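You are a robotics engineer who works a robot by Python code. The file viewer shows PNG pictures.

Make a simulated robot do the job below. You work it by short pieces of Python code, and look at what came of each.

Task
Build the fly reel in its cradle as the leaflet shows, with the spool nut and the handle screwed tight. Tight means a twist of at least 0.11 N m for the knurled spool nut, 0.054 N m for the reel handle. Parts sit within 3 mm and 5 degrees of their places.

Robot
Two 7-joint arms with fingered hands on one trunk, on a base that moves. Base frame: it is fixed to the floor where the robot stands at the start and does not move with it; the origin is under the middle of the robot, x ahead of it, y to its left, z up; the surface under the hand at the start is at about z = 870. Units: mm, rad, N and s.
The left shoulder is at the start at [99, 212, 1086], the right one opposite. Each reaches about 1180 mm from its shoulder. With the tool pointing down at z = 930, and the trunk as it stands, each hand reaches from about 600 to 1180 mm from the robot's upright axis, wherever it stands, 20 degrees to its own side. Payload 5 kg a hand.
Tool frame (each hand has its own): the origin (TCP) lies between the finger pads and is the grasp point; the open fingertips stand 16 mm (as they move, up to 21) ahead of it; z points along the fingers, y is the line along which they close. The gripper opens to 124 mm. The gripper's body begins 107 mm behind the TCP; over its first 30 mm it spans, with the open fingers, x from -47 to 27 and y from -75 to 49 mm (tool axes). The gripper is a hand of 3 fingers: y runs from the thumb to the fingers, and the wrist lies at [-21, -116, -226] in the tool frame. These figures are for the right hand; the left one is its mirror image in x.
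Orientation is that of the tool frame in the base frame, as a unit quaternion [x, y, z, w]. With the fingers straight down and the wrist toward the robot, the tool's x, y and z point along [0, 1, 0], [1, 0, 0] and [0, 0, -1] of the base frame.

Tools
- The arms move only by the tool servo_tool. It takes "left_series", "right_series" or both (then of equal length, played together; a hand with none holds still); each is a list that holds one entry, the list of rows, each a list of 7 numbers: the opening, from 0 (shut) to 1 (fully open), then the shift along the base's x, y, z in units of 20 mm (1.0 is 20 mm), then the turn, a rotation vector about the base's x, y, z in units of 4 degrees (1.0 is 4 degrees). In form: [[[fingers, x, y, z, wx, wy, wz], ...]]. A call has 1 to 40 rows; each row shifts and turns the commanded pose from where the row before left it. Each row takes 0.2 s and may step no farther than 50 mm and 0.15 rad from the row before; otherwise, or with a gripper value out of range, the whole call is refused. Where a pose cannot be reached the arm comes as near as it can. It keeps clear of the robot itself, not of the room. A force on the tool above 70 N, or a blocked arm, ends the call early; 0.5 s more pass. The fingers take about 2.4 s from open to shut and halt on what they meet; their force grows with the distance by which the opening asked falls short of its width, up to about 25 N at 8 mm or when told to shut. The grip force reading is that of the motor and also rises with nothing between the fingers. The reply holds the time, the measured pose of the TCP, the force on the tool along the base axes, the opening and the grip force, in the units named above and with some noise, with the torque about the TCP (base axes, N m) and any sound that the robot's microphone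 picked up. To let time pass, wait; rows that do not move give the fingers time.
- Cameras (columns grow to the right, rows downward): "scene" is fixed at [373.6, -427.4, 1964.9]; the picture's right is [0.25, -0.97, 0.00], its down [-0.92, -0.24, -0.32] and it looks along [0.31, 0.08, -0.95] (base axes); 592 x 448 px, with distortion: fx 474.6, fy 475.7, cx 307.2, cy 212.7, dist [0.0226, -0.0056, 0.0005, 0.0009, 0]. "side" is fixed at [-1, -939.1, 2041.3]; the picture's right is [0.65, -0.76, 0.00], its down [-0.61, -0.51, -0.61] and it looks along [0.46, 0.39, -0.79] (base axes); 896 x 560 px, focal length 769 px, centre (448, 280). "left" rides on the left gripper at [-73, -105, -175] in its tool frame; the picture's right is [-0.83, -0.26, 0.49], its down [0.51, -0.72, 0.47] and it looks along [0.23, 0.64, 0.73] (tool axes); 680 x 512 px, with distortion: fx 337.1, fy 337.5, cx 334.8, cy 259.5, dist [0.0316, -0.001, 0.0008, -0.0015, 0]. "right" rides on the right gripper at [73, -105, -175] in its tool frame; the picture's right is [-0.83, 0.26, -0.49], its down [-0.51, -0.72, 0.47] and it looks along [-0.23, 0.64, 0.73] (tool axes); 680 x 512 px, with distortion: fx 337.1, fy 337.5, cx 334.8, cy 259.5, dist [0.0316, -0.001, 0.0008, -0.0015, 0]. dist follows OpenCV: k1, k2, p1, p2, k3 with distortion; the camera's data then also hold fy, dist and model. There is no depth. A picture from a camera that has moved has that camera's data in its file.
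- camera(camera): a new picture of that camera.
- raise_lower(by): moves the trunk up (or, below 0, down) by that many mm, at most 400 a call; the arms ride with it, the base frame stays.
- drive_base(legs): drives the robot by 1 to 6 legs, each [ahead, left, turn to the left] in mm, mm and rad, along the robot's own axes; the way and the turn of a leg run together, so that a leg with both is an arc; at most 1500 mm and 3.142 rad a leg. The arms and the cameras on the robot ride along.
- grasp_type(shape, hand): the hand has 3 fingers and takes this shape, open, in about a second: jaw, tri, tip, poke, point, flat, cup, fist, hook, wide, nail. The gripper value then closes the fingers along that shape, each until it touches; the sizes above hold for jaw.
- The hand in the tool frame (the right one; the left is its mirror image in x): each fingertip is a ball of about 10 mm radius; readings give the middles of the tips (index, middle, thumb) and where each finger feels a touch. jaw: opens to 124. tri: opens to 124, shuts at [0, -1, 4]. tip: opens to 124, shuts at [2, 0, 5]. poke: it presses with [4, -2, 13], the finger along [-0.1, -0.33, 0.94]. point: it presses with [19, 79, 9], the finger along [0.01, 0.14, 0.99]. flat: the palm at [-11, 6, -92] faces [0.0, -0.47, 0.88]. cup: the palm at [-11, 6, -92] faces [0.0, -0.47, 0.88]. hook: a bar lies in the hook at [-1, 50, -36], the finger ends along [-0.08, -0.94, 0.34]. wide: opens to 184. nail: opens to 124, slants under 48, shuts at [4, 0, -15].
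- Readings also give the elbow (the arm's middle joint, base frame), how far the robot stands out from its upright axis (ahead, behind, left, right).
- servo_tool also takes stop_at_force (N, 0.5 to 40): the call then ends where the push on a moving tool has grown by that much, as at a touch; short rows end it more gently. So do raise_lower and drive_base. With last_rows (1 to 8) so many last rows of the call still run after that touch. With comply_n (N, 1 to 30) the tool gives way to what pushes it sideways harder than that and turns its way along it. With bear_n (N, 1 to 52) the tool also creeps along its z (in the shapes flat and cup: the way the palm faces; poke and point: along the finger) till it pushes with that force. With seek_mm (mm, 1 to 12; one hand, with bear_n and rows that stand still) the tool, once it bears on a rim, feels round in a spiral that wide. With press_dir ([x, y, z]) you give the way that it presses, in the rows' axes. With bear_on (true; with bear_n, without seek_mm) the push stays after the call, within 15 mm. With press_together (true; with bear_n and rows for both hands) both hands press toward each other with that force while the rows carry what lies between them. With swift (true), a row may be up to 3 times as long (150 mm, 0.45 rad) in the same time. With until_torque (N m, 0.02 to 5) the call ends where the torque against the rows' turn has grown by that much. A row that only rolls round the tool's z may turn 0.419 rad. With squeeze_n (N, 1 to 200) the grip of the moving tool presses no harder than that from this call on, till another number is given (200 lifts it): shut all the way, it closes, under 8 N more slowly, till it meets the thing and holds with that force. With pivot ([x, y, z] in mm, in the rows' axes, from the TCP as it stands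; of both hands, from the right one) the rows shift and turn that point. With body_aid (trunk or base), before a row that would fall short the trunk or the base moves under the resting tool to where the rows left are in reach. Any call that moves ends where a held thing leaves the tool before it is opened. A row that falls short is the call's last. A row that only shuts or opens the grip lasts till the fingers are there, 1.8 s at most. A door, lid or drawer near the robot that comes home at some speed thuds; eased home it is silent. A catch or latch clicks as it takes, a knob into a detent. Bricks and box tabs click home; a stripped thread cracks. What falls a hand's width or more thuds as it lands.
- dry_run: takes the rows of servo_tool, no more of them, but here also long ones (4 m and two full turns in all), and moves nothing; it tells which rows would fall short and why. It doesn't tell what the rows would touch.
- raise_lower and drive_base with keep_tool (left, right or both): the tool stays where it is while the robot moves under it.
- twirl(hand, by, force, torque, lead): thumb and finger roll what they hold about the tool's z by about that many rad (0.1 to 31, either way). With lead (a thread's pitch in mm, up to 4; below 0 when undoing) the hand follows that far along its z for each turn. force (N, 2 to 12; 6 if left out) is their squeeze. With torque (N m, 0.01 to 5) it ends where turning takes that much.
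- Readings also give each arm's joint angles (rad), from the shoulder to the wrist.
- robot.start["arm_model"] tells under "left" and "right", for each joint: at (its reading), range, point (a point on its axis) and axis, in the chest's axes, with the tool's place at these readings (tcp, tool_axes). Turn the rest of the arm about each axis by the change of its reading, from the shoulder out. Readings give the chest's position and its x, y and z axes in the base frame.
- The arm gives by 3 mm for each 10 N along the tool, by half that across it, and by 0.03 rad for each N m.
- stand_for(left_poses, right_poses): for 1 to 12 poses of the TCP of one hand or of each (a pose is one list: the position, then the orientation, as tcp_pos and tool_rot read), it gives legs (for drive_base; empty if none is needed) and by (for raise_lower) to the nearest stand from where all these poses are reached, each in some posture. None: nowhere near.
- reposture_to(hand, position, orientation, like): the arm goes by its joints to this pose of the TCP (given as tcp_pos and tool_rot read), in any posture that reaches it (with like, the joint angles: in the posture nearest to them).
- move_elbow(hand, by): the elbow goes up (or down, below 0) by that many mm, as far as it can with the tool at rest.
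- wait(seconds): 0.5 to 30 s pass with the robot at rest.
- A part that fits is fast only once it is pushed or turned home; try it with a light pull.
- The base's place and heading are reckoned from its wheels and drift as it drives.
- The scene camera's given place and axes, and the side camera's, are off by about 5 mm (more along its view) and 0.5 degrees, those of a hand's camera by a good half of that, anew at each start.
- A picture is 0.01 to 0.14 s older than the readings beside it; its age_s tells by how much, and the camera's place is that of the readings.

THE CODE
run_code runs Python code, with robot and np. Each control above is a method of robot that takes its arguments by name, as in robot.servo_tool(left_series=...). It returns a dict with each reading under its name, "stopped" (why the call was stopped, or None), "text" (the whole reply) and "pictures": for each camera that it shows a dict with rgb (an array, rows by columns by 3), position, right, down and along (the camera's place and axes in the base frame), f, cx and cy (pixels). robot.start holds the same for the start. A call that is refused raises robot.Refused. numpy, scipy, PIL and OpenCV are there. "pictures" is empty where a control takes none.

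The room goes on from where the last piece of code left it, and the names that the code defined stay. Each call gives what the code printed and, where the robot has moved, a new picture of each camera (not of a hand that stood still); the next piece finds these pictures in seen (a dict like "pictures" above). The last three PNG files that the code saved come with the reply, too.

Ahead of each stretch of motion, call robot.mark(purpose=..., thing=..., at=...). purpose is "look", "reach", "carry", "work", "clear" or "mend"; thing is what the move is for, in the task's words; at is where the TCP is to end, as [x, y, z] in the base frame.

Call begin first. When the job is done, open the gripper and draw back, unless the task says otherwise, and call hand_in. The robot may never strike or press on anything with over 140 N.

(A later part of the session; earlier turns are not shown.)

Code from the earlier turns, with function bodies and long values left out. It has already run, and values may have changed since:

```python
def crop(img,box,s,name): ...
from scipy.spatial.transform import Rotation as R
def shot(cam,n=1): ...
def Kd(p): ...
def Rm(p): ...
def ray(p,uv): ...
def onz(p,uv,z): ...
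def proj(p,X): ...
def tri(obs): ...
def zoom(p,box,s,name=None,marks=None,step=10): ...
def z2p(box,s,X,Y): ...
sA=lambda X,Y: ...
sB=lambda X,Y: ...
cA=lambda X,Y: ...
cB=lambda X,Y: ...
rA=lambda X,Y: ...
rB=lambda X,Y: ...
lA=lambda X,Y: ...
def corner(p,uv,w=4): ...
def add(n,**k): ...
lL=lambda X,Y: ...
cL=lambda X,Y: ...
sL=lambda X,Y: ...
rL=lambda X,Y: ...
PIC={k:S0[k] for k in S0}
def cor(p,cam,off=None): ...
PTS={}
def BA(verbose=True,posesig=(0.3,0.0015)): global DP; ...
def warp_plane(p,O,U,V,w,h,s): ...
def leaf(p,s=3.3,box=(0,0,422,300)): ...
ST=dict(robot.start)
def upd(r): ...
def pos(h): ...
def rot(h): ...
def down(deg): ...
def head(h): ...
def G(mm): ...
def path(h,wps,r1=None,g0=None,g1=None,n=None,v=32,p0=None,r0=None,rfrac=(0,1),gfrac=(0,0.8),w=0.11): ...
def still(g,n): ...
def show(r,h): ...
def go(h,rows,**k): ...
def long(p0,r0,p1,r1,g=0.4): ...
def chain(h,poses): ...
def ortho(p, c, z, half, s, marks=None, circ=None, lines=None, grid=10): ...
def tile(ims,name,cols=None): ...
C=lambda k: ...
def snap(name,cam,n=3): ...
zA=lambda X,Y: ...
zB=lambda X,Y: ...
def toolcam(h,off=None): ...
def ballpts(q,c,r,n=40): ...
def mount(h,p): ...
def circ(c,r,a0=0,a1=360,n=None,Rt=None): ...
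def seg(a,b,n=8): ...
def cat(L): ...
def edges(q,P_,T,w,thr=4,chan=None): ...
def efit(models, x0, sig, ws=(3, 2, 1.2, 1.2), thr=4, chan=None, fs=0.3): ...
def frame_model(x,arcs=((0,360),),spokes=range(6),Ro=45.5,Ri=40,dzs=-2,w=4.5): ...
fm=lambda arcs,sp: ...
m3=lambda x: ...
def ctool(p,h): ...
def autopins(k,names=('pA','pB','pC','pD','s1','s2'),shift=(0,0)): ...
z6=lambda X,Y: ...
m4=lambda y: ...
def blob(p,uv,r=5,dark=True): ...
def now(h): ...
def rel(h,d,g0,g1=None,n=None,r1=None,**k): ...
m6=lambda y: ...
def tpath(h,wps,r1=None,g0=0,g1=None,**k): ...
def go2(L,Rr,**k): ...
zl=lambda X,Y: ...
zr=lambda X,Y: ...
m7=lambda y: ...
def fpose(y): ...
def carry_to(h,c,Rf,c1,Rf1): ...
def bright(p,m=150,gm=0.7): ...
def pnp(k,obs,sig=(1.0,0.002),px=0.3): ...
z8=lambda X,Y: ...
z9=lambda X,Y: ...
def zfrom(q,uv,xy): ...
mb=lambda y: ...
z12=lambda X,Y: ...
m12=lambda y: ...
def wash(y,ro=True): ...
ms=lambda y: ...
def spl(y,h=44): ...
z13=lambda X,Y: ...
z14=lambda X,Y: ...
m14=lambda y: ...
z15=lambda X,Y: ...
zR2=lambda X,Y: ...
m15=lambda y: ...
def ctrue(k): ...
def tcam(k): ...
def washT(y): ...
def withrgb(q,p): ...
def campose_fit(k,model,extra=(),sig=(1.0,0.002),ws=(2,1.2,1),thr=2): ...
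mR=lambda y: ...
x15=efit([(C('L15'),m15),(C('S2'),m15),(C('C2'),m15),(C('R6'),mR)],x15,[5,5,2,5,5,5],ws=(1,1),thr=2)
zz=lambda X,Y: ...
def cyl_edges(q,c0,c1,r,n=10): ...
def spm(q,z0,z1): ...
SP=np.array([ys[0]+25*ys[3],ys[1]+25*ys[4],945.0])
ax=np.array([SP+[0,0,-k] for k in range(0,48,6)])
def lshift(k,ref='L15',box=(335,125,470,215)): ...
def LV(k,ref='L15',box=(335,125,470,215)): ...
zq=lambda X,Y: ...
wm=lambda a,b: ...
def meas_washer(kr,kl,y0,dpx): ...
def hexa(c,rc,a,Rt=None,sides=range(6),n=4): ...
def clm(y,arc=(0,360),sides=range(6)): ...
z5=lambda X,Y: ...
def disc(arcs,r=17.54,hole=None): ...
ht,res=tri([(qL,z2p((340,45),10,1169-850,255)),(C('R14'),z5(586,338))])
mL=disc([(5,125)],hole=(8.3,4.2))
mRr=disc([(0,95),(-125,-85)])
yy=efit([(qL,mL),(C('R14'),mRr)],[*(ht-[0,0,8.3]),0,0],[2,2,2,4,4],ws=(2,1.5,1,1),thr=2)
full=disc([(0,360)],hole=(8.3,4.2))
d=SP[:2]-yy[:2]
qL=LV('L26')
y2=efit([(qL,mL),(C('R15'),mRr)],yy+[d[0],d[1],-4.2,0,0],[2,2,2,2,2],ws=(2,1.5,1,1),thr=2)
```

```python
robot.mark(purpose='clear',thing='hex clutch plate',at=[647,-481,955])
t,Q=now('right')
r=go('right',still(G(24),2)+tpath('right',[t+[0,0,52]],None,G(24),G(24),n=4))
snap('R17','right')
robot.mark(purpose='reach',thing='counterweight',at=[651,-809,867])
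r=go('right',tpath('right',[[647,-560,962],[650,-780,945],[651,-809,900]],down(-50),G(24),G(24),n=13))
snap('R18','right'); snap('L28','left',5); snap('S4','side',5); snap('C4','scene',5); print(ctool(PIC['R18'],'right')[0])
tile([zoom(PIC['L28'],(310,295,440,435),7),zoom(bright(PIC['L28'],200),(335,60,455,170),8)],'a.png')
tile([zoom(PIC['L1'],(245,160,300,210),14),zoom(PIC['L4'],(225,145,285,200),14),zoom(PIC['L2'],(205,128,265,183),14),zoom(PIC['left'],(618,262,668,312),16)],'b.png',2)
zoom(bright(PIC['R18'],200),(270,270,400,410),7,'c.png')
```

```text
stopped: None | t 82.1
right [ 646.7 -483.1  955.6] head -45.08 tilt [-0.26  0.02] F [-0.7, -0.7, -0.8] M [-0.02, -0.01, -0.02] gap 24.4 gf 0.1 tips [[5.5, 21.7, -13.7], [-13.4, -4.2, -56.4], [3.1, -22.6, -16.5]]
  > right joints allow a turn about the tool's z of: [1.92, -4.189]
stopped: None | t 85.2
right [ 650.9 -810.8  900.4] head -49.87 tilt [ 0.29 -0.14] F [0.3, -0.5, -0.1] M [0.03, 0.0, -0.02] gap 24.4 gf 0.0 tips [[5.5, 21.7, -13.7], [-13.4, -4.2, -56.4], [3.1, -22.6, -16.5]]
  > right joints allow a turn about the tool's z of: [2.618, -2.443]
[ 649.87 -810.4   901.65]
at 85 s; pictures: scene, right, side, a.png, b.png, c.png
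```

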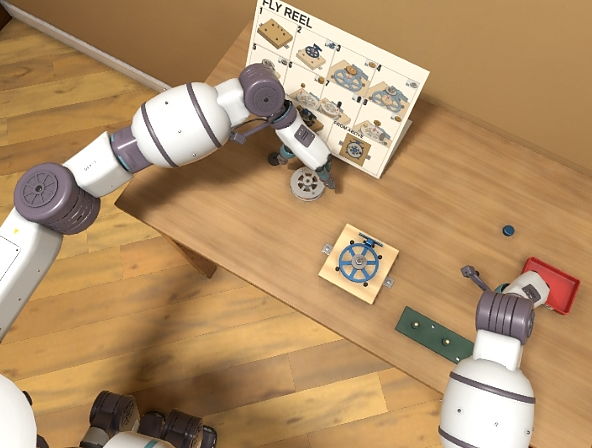

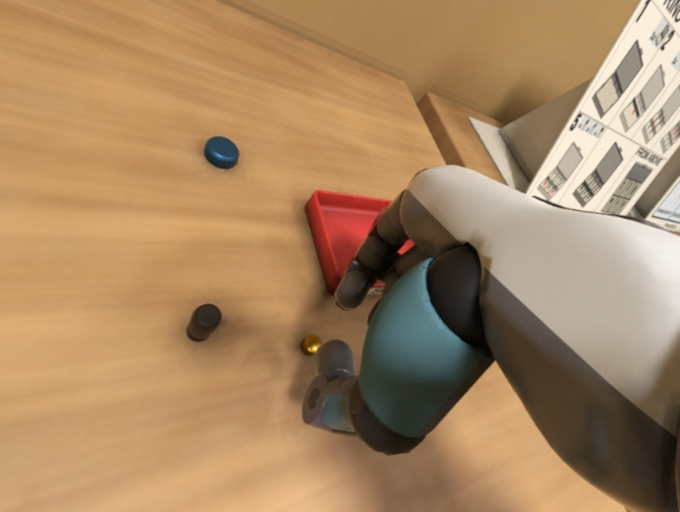

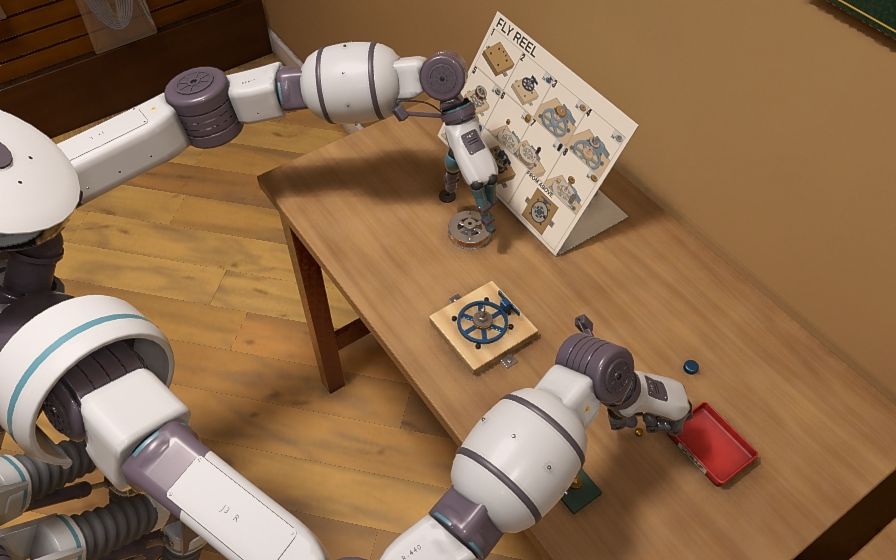

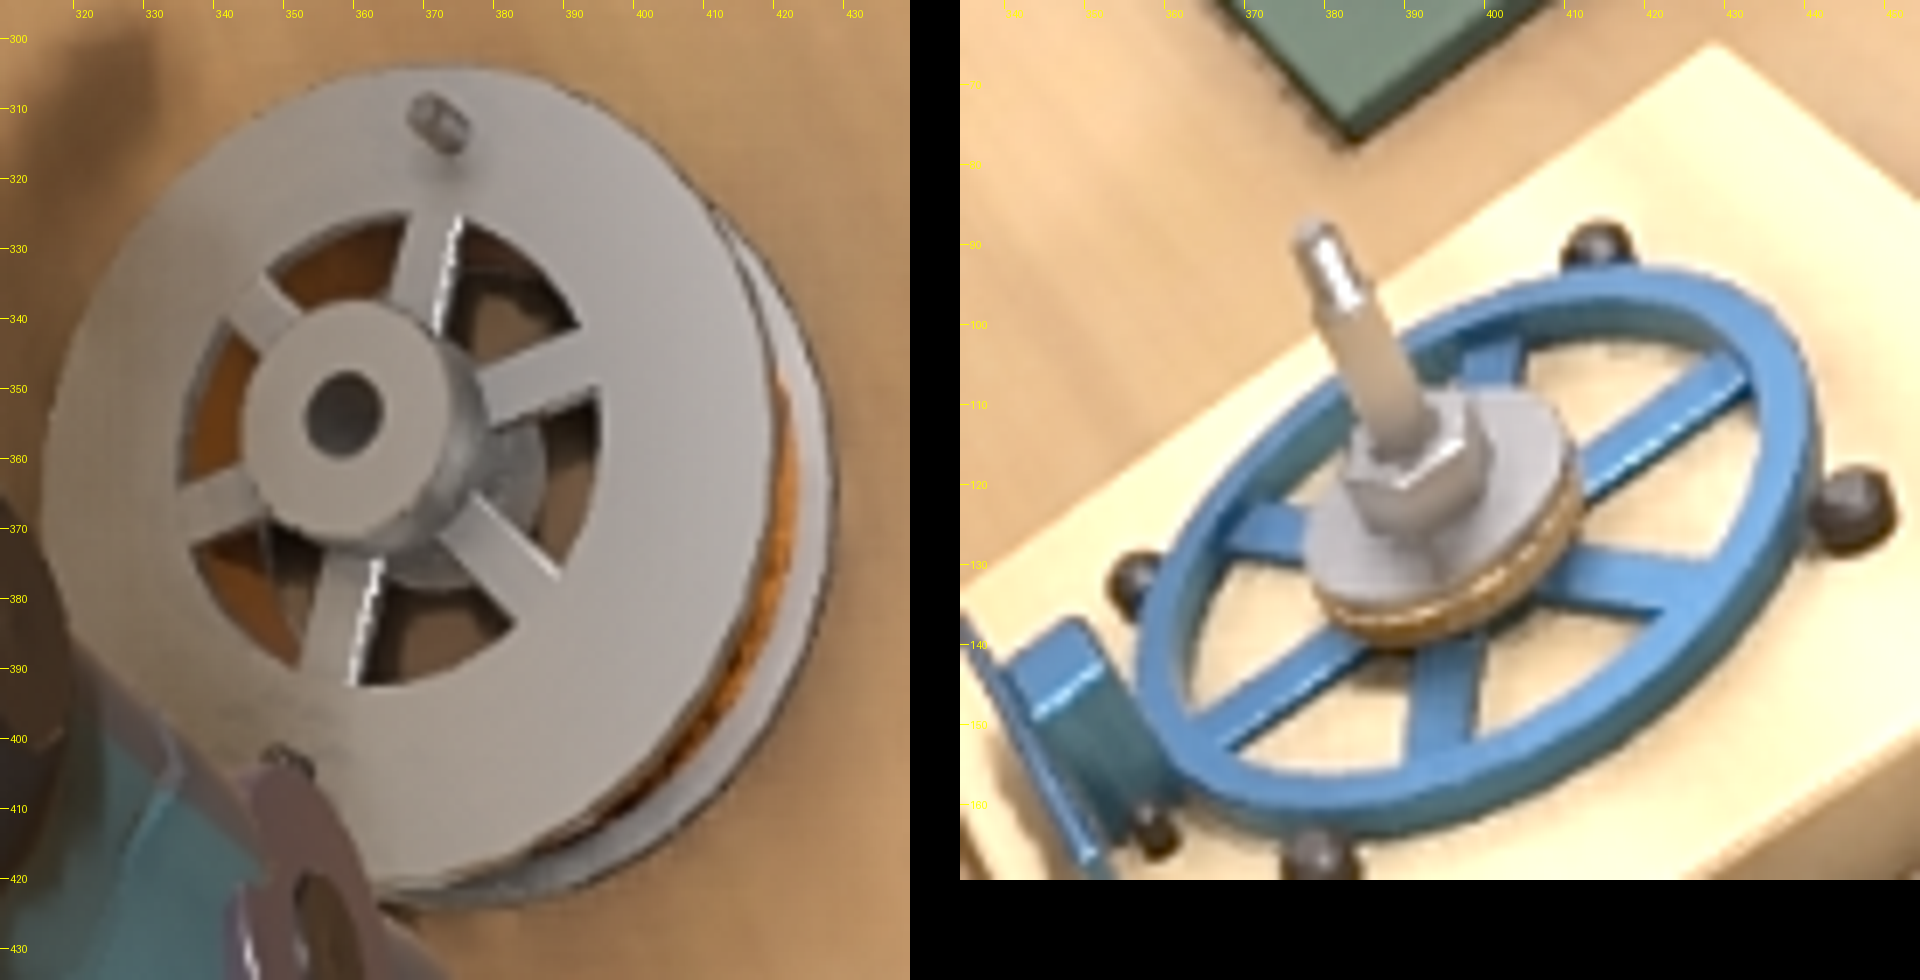

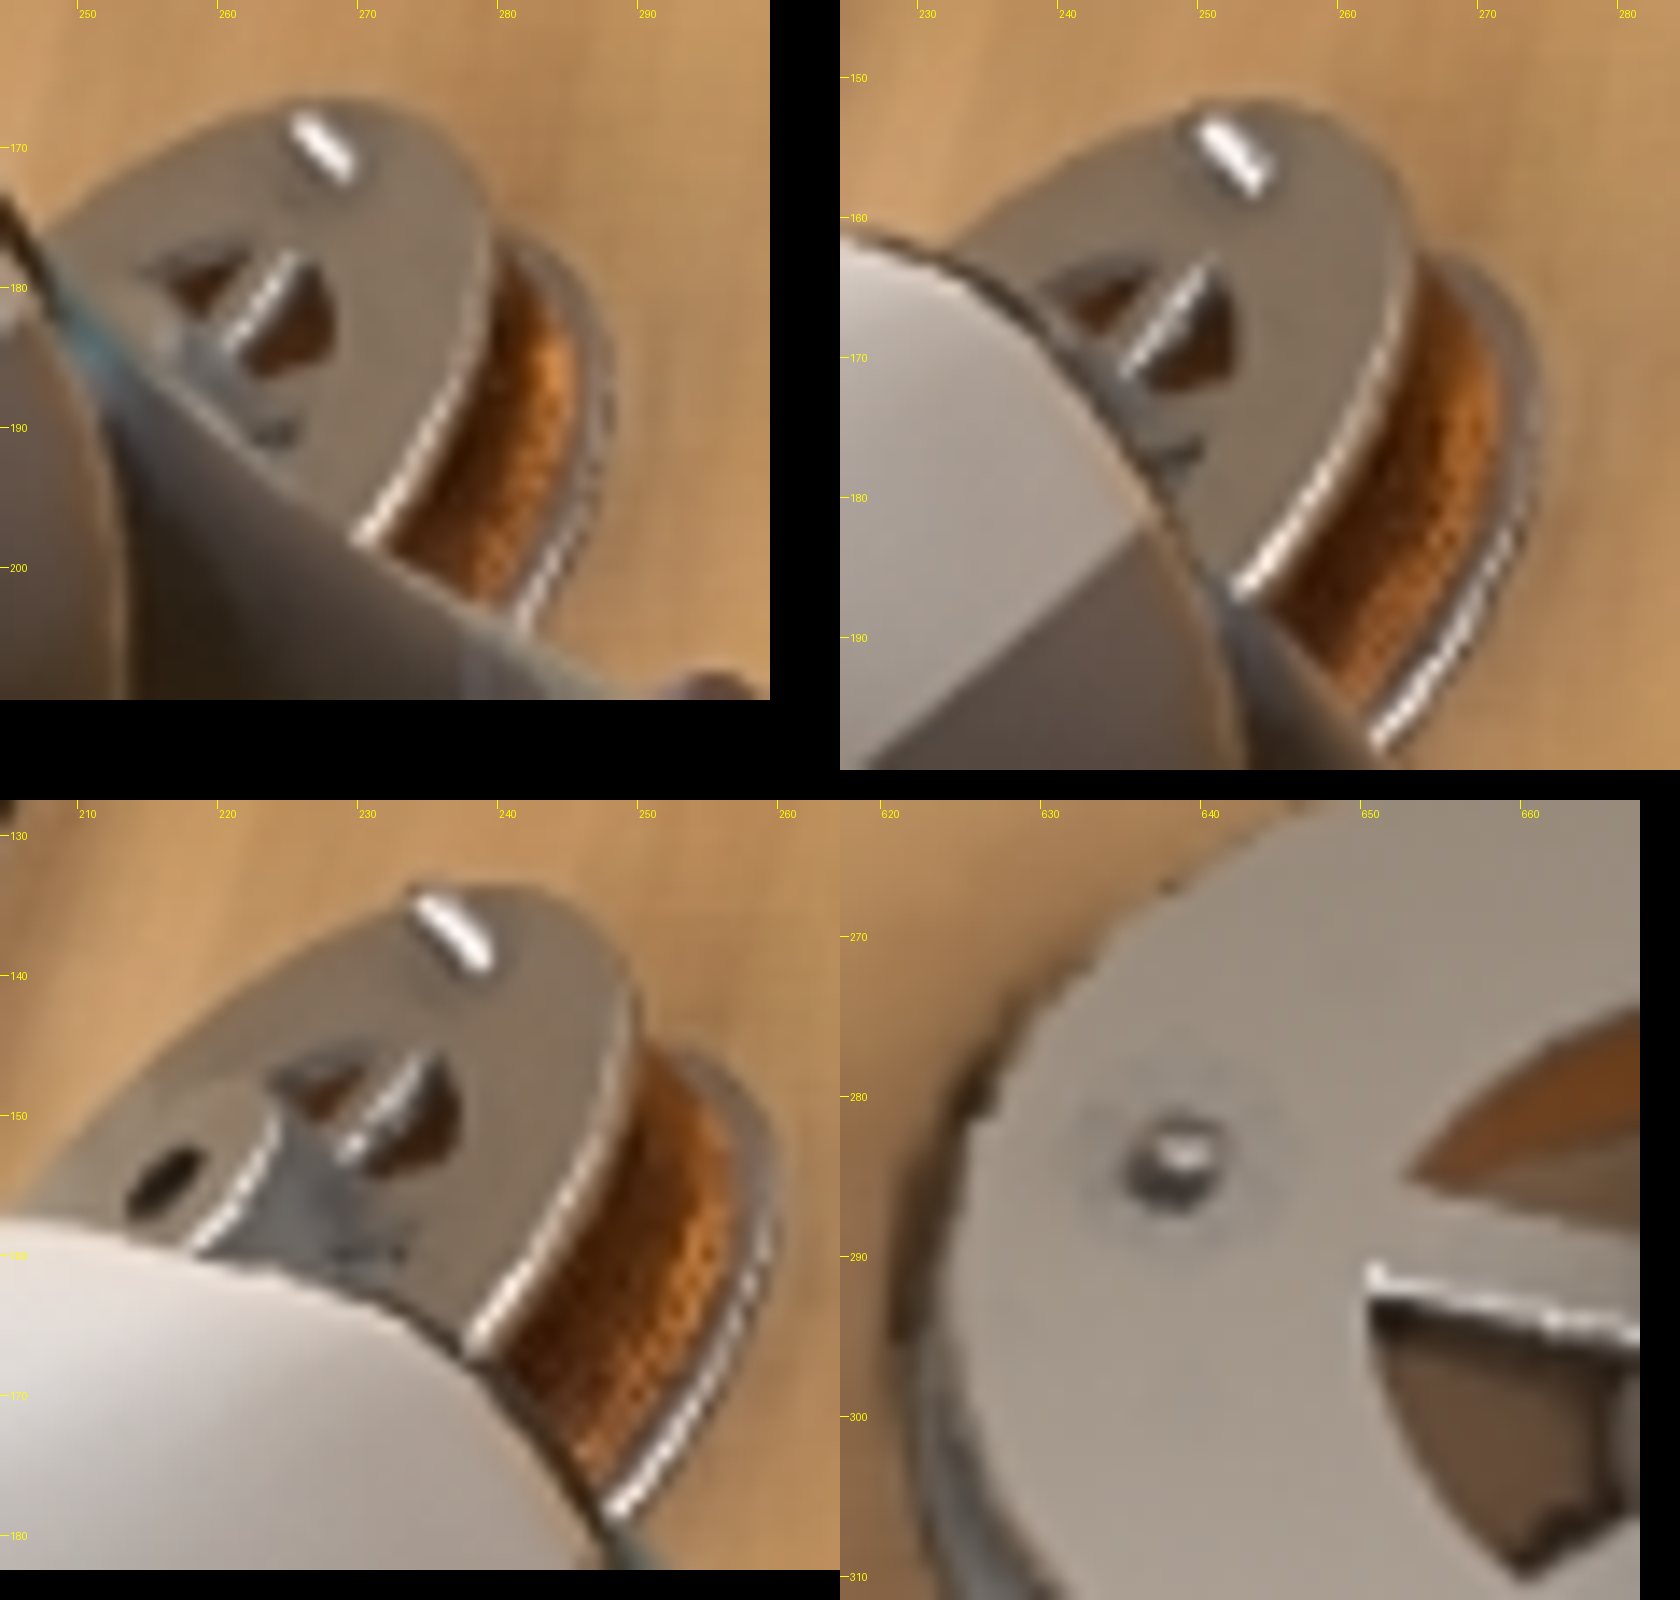

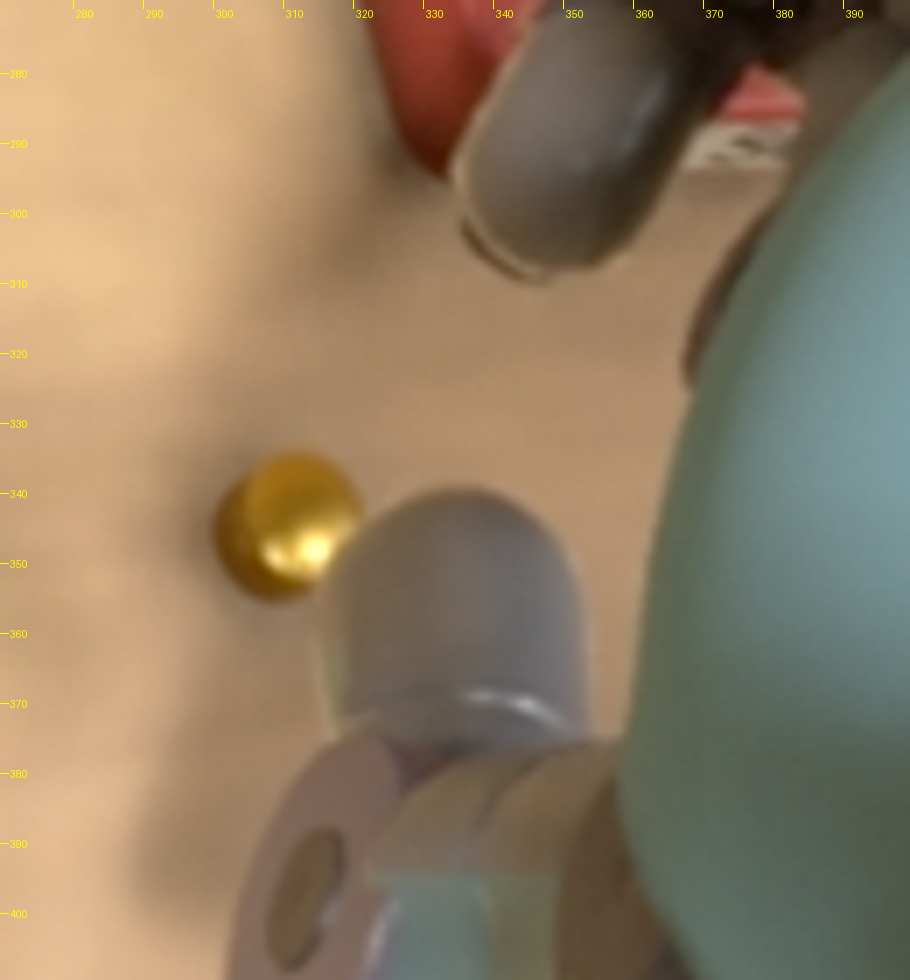

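```python
def spool_model(y,D,arcs=((0,360),),inner=((0,360),),spokes=range(6),hub=True,hubarc=(0,360)):
    c=np.array(y[:3]);Rt=R.from_euler('xy',y[4:6],degrees=True)*R.from_euler('z',y[3],degrees=True)
    Ro,Ri,hz,rh,rb,w=D
    L=[circ(c,Ro,*a,Rt=Rt) for a in arcs]
    for k in spokes:
        Q=Rt*R.from_euler('z',60*k,degrees=True)
        for sgn in(-1,1): L.append(seg(c+Q.apply([17,sgn*w,0]),c+Q.apply([22.5,sgn*w,0]),4))
        L.append(circ(c,Ri,60*k+12,60*k+48,n=5,Rt=Rt))
    if hub: L+=[circ(c+Rt.apply([0,0,hz]),rh,*hubarc,Rt=Rt,n=24),circ(c+Rt.apply([0,0,hz]),rb,Rt=Rt,n=16)]
    return cat(L)
q28=LV('L28')
f=lambda **k:(lambda y:spool_model(list(y[:4])+[0,0],y[4:],**k))
ysp=efit([(C('L15'),f(arcs=[(40,320)],spokes=[1,2,3,4])),(C('side'),f(arcs=[(-100,130)])),(C('scene'),f(arcs=[(-130,90)])),(C('right'),f(arcs=[(-130,100)]))],[815.8,-313.6,890.5,38,43,25,10.5,12,4.2,3],[2,2,2,5,1,1,2,1,1,1],ws=(1.5,1.2,1,1),thr=2)
SD=ysp[4:].copy()
def stud(y,k,rad=34): a=np.radians(y[3]+180*k); return np.array([y[0]+rad*np.cos(a),y[1]+rad*np.sin(a),y[2]])
mk=lambda q,k:proj(q,[stud(ysp,k)+[0,0,h] for h in (0,4,8)])
tile([zoom(PIC['L15'],(360,300,385,325),24,marks=[mk(C('L15'),1)]),zoom(PIC['L2'],(225,125,250,150),24,marks=[mk(C('L2'),1)]),zoom(PIC['left'],(626,272,651,297),24,marks=[mk(C('left'),0)]),
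zoom(PIC['side'],(457,200,482,225),24,marks=[mk(C('side'),0)]),zoom(PIC['side'],(457,226,482,251),24,marks=[mk(C('side'),1)]),zoom(PIC['L28'],(338,390,363,415),24,marks=[mk(q28,0)])],'a.png',3)
zoom(PIC['L15'],(305,295,440,435),7,'b.png',marks=[proj(C('L15'),f()(ysp)[0])])
qL=LV('L28')
ycl=efit([(qL,lambda y:clm([y[0],y[1],y[2],y[3],8.88,7.81,17.54],(130,330)))],[646.5,-479.1,912.5,-15],[0.2,0.2,2,8],ws=(1.5,1,1),thr=2)
tile([ortho(qL,SP,ycl[2],22,18,marks=[SP]+list(hexa(ycl[:3],8.88,ycl[3])[0])),ortho(withrgb(C('scene'),PIC['C4']),SP,ycl[2],22,18,marks=[SP])],'c.png')
```

```text
fit [ 815.62 -313.71  891.31   38.5    42.38   24.68    8.81   12.12    4.26    3.42] +- [0.05 0.04 0.09 0.16 0.05 0.07 0.14 0.06 0.08 0.05] n 602 med|r| 0.18
fit [ 646.49 -479.11  914.29  -14.82] +- [0.12 0.19 0.2  3.53] n 54 med|r| 0.38
at 85 s; pictures: a.png, b.png, c.png
```

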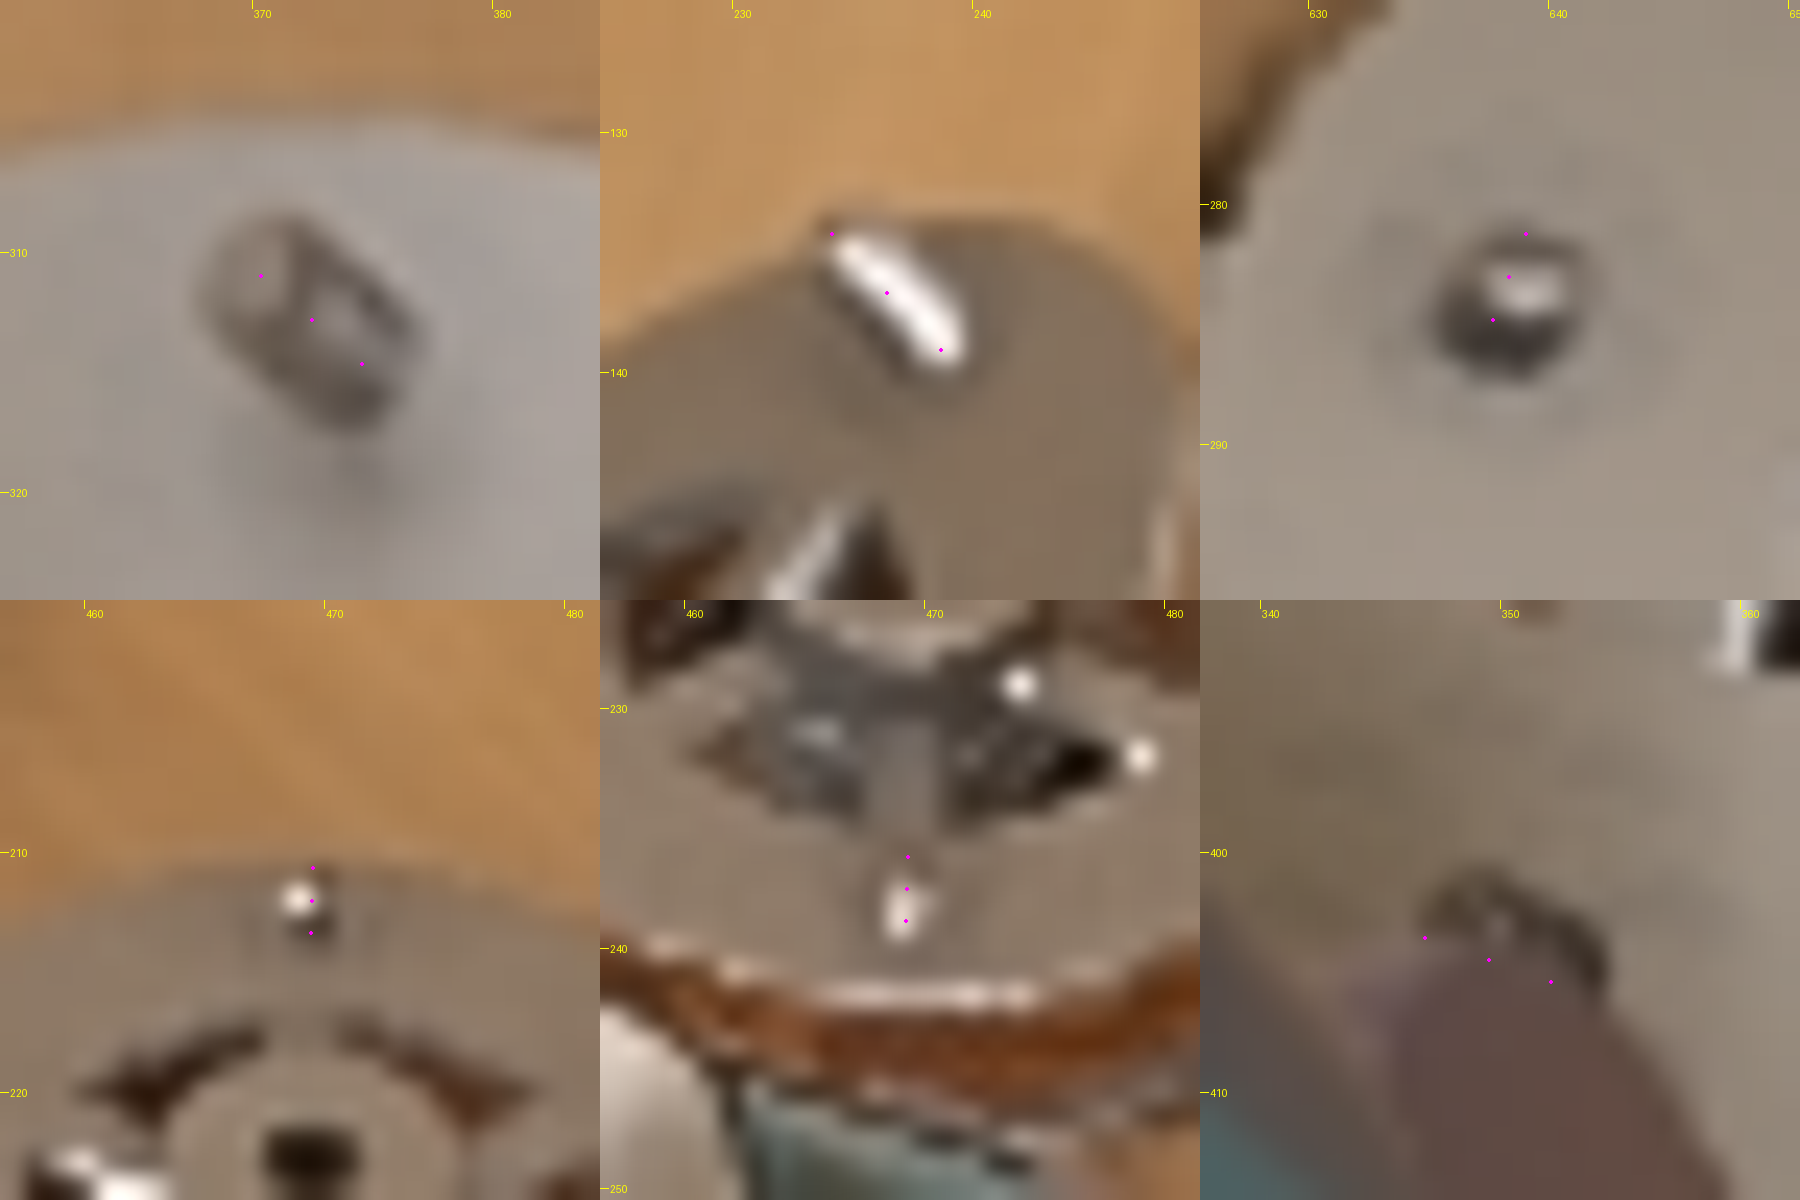

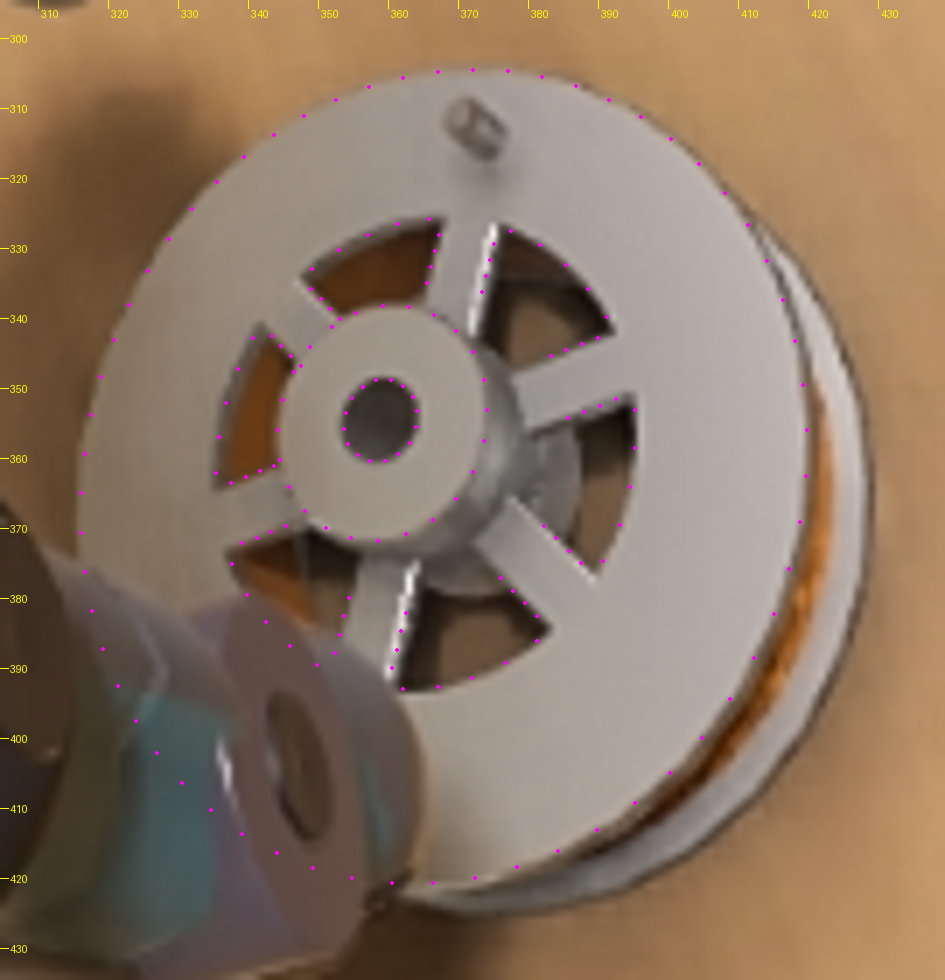

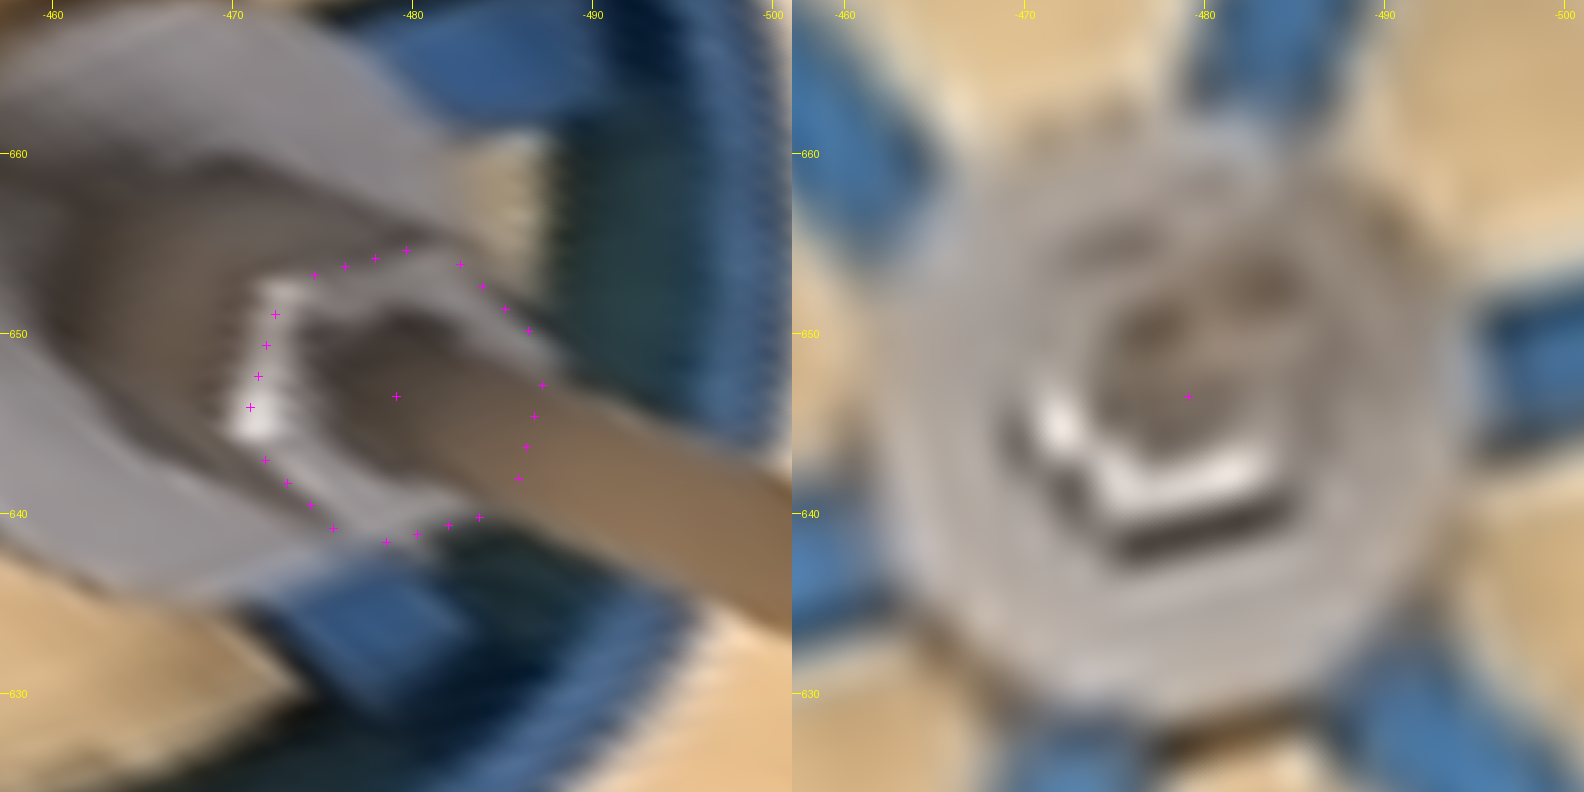

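```python
robot.mark(purpose='reach',thing='spool',at=[815.6,-313.7,888])
r=upd(robot.grasp_type(shape='tri',hand='left')); show(r,'left')
t,Q=ctrue('L15'); print(t)
rows=path('left',[[815.7,-313.4,900],[815.7,-313.4,889]],down(-105),1.0,G(100),p0=t,r0=Q,n=6,gfrac=(0,0.7))
r=go('left',rows)
snap('L29','left'); print(ctool(PIC['L29'],'left')[0])
tc=toolcam('left')
mS=lambda y:spool_model(list(y[:4])+[0,0],SD,arcs=[(60,250)],spokes=[2,3])
y29=efit([(C('L29'),mS)],ysp[:4],[3,3,0.5,3],ws=(3,2,1.2,1),thr=2)
t,Q=ctrue('L29'); print(t,Q.inv().apply(y29[:3]-t))
zoom(bright(PIC['L29'],200),(240,220,440,460),5,'a.png',marks=[proj(C('L29'),mS(y29)[0])]+[ballpts(tc,c,10) for c in ST['left_fingertips']])
```

```text
stopped: None | t 86.1
left [ 816.3 -311.7  950.8] head -105.06 tilt [ 0.31 -0.27] F [-0.1, -0.5, -0.2] M [-0.02, 0.02, -0.03] gap 120.1 gf 0.1 tips [[-11.7, 70.8, 3.4], [13.1, 64.3, 5.0], [-0.5, -72.8, 2.2]]
[ 815.34 -314.16  951.85]
stopped: None | t 87.9
left [ 815.9 -312.   887.2] head -105.06 tilt [ 0.31 -0.27] F [-0.1, 0.0, 0.8] M [0.0, -0.03, -0.01] gap 102.5 gf 11.7 tips [[-12.9, 60.0, 4.8], [12.4, 58.4, 5.2], [-0.1, -62.7, 4.2]]
  > left joints allow a turn about the tool's z of: [0.349, -2.793]
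[ 816.99 -312.45  887.51]
fit [ 815.88 -312.64  891.13   37.55] +- [0.06 0.19 0.24 0.29] n 97 med|r| 0.22
[ 816.99 -312.45  887.51] [-1.02  0.5  -3.62]
at 88 s; pictures: scene, left, side, a.png
```

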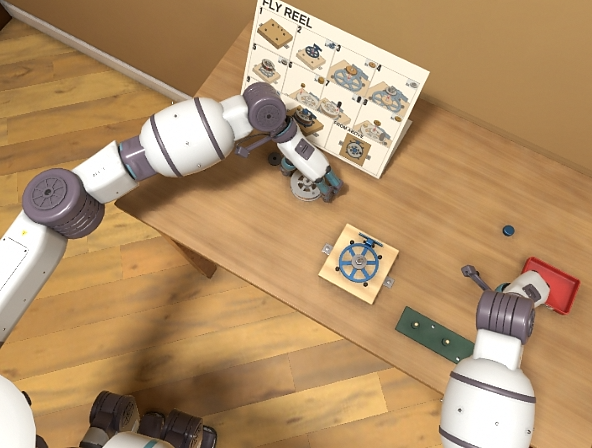

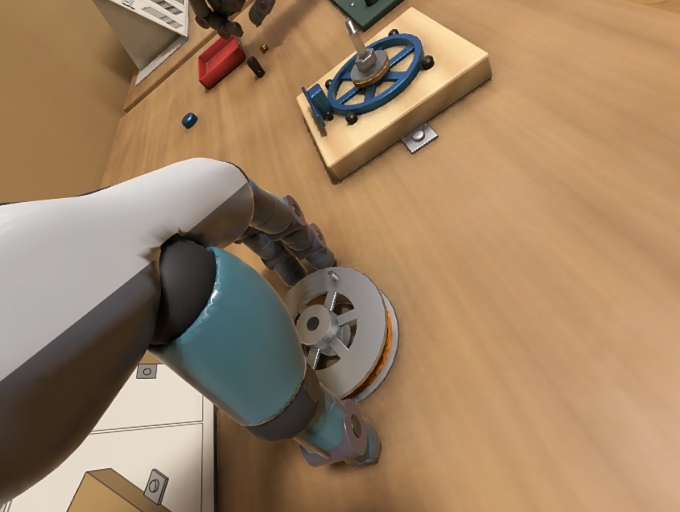

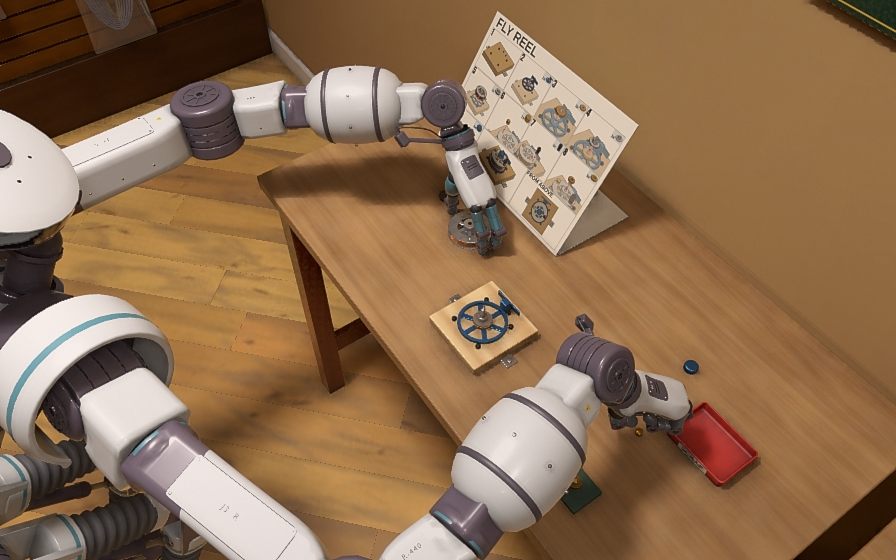

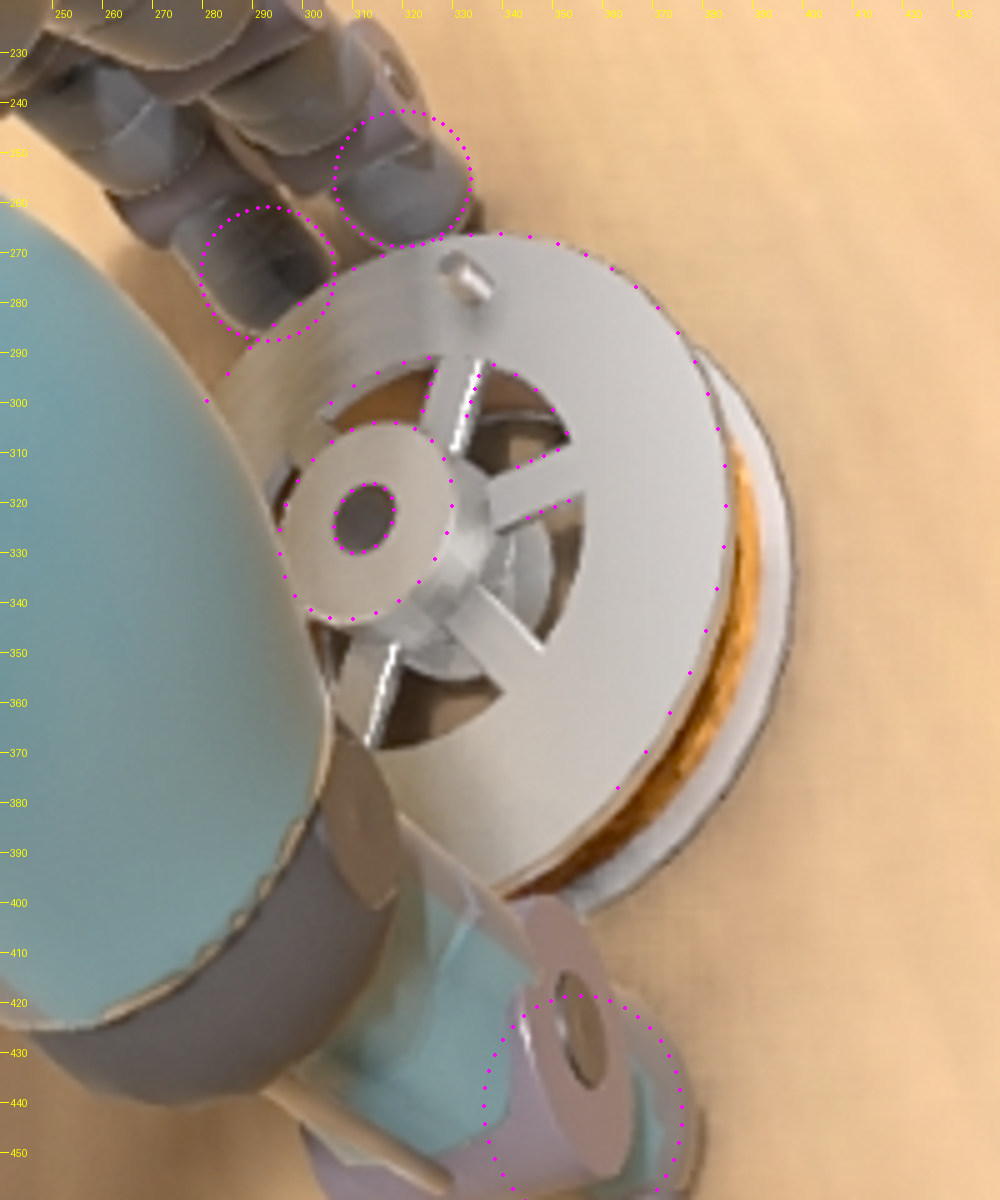

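```python
r=go('left',still(0,2),squeeze_n=12)
snap('L30','left')
mS6=lambda y:spool_model(list(y[:6]),SD,arcs=[(60,250)],spokes=[2,3])
y30=efit([(C('L30'),mS6)],[*y29,0,0],[3,3,1,3,2,2],ws=(3,2,1.2,1),thr=2)
t,Q=ctrue('L30'); print(t,Q.inv().apply(y30[:3]-t))
zoom(bright(PIC['L30'],200),(240,220,440,460),5,'a.png',marks=[proj(C('L30'),mS6(y30)[0])])
```

```text
stopped: None | t 89.5
left [ 815.9 -311.9  887.1] head -105.06 tilt [ 0.31 -0.27] F [0.1, 1.1, 0.0] M [-0.01, 0.02, 0.01] gap 73.1 gf 11.8 tips [[-11.9, 45.5, 4.9], [11.9, 44.0, 4.0], [0.4, -48.8, 4.3]]
  > left_mean force: [-0.08, -0.05, -0.09]
  > left_touch: [[-11.6, 42.2, -3.5], [9.7, 38.9, 4.4], [-1.2, -41.4, -2.2]]
  > right_mean force: [-0.03, 0.0, 0.0]
  > left joints allow a turn about the tool's z of: [0.349, -2.793]
fit [ 816.25 -312.33  891.98   37.08   -1.26    0.29] +- [0.08 0.27 0.35 0.32 0.22 0.28] n 97 med|r| 0.16
[ 816.96 -312.41  887.3 ] [-0.7   0.13 -4.69]
at 90 s; pictures: scene, left, side, a.png
```

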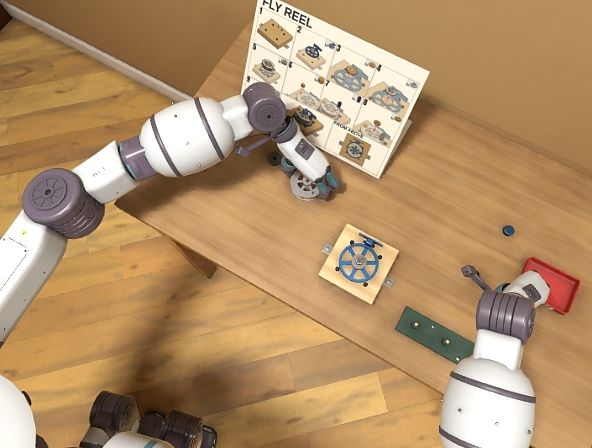

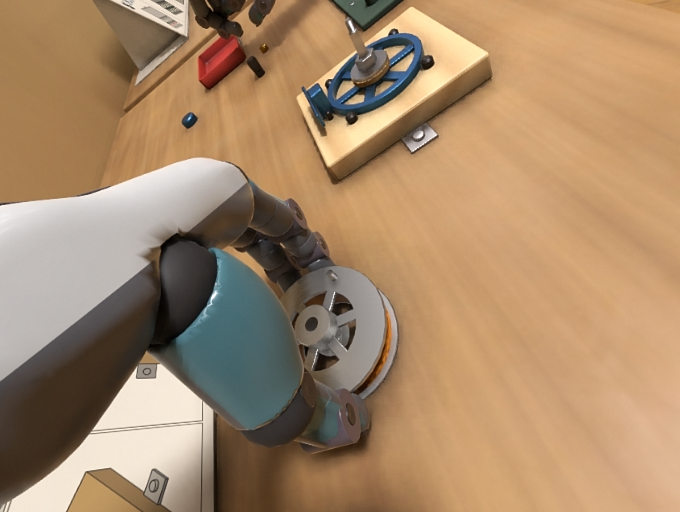

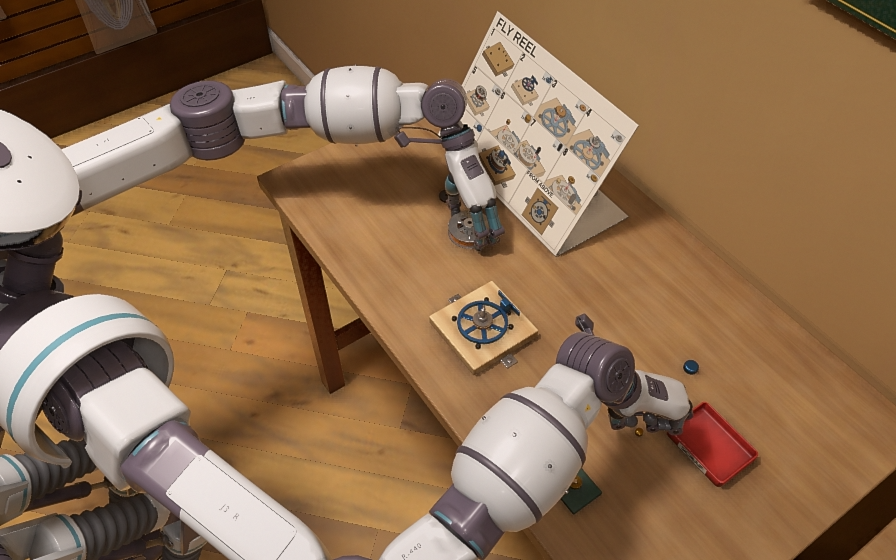

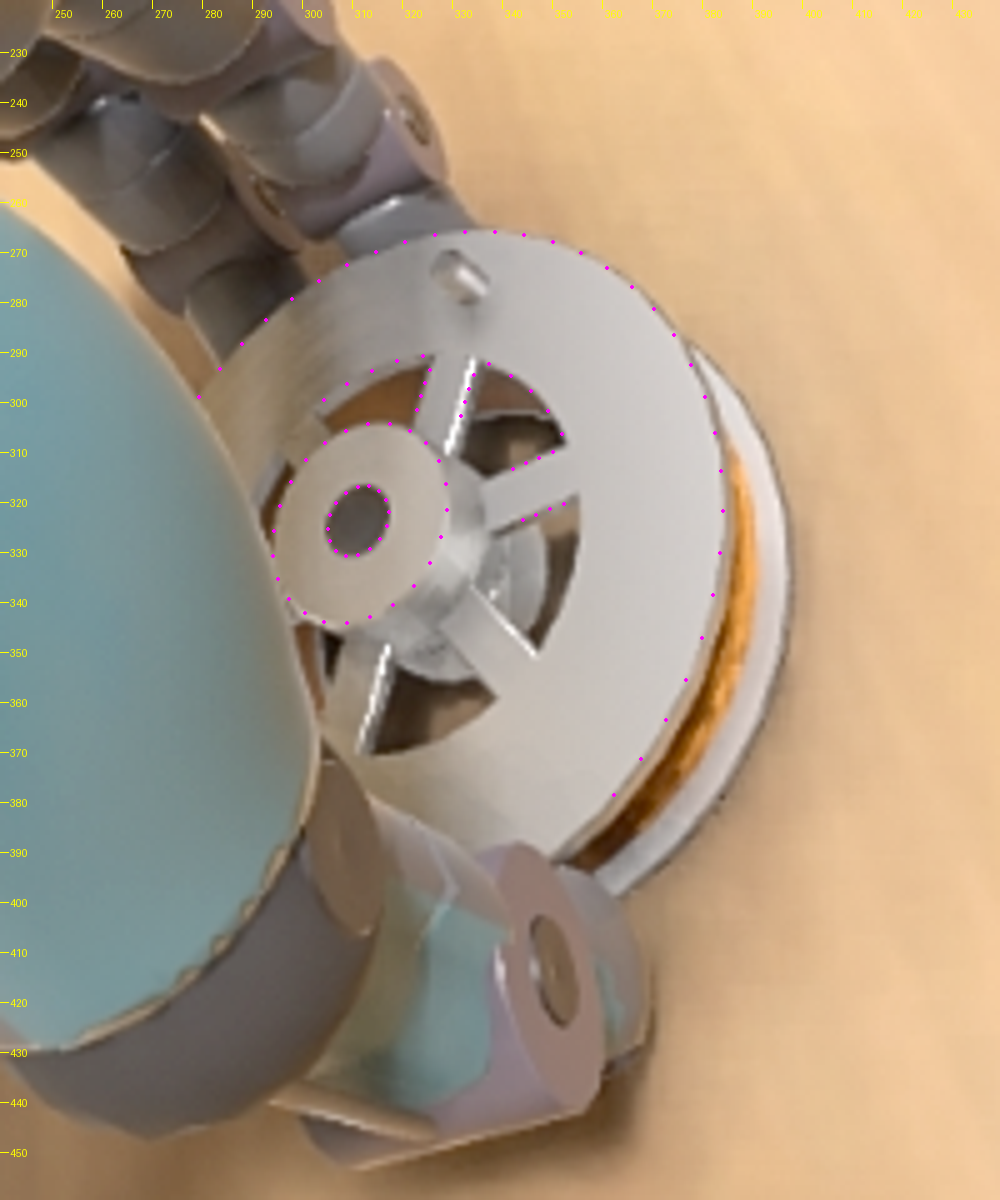

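```python
robot.mark(purpose='carry',thing='spool',at=[647,-478.6,922])
t,Q=ctrue('L30'); Q1=down(-67.7); t1=SP+[0,0,6]-Q1.apply([-0.7,0.1,15.5])
rows=path('left',[t+[-1,-1,25],[770,-360,975],[665,-462,988],t1+[0,0,14]],Q1,0,0,n=15,p0=t,r0=Q,rfrac=(0.1,0.9))+[[0,0,0,-d/20,0,0,0] for d in (6,5,3)]
d=robot.dry_run(left_series=[rows]); print(d['text'])
if 'every row' in d['text']:
    r=go('left',rows)
    snap('L31','left'); snap('S5','side',5); print(ctool(PIC['L31'],'left')[0],t1)
    tile([zoom(bright(PIC['L31'],170),(250,220,470,460),5,marks=[proj(C('L31'),PTS[n]) for n in ['pA','pB','pC','pD','s1','s2','tabR','cFR','cBR']]),zoom(bright(PIC['S5'],170),(430,260,540,370),7)],'a.png')
```

```text
every row is in reach
left fingertips at the last pose, as now bent (base frame): [[652.0, -526.0, 962.0], [674.0, -515.0, 963.0], [627.0, -433.0, 963.0]]
stopped: None | t 93.5
left [ 646.  -479.6  967.3] head -67.63 tilt [-0.27  0.18] F [-0.1, 0.1, -2.6] M [0.03, 0.0, -0.04] gap 72.4 gf 11.8 tips [[-11.1, 45.2, 5.5], [12.0, 43.4, 5.0], [0.4, -48.8, 4.3]]
  > left_touch: [[-10.0, 40.5, -2.1], [10.7, 37.9, 3.3], [-0.2, -42.1, -3.6]]
  > left joints allow a turn about the tool's z of: [0.873, -1.047]
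[ 646.93 -479.72  967.51] [ 647.12 -478.71  966.5 ]
at 93 s; pictures: scene, left, side
```

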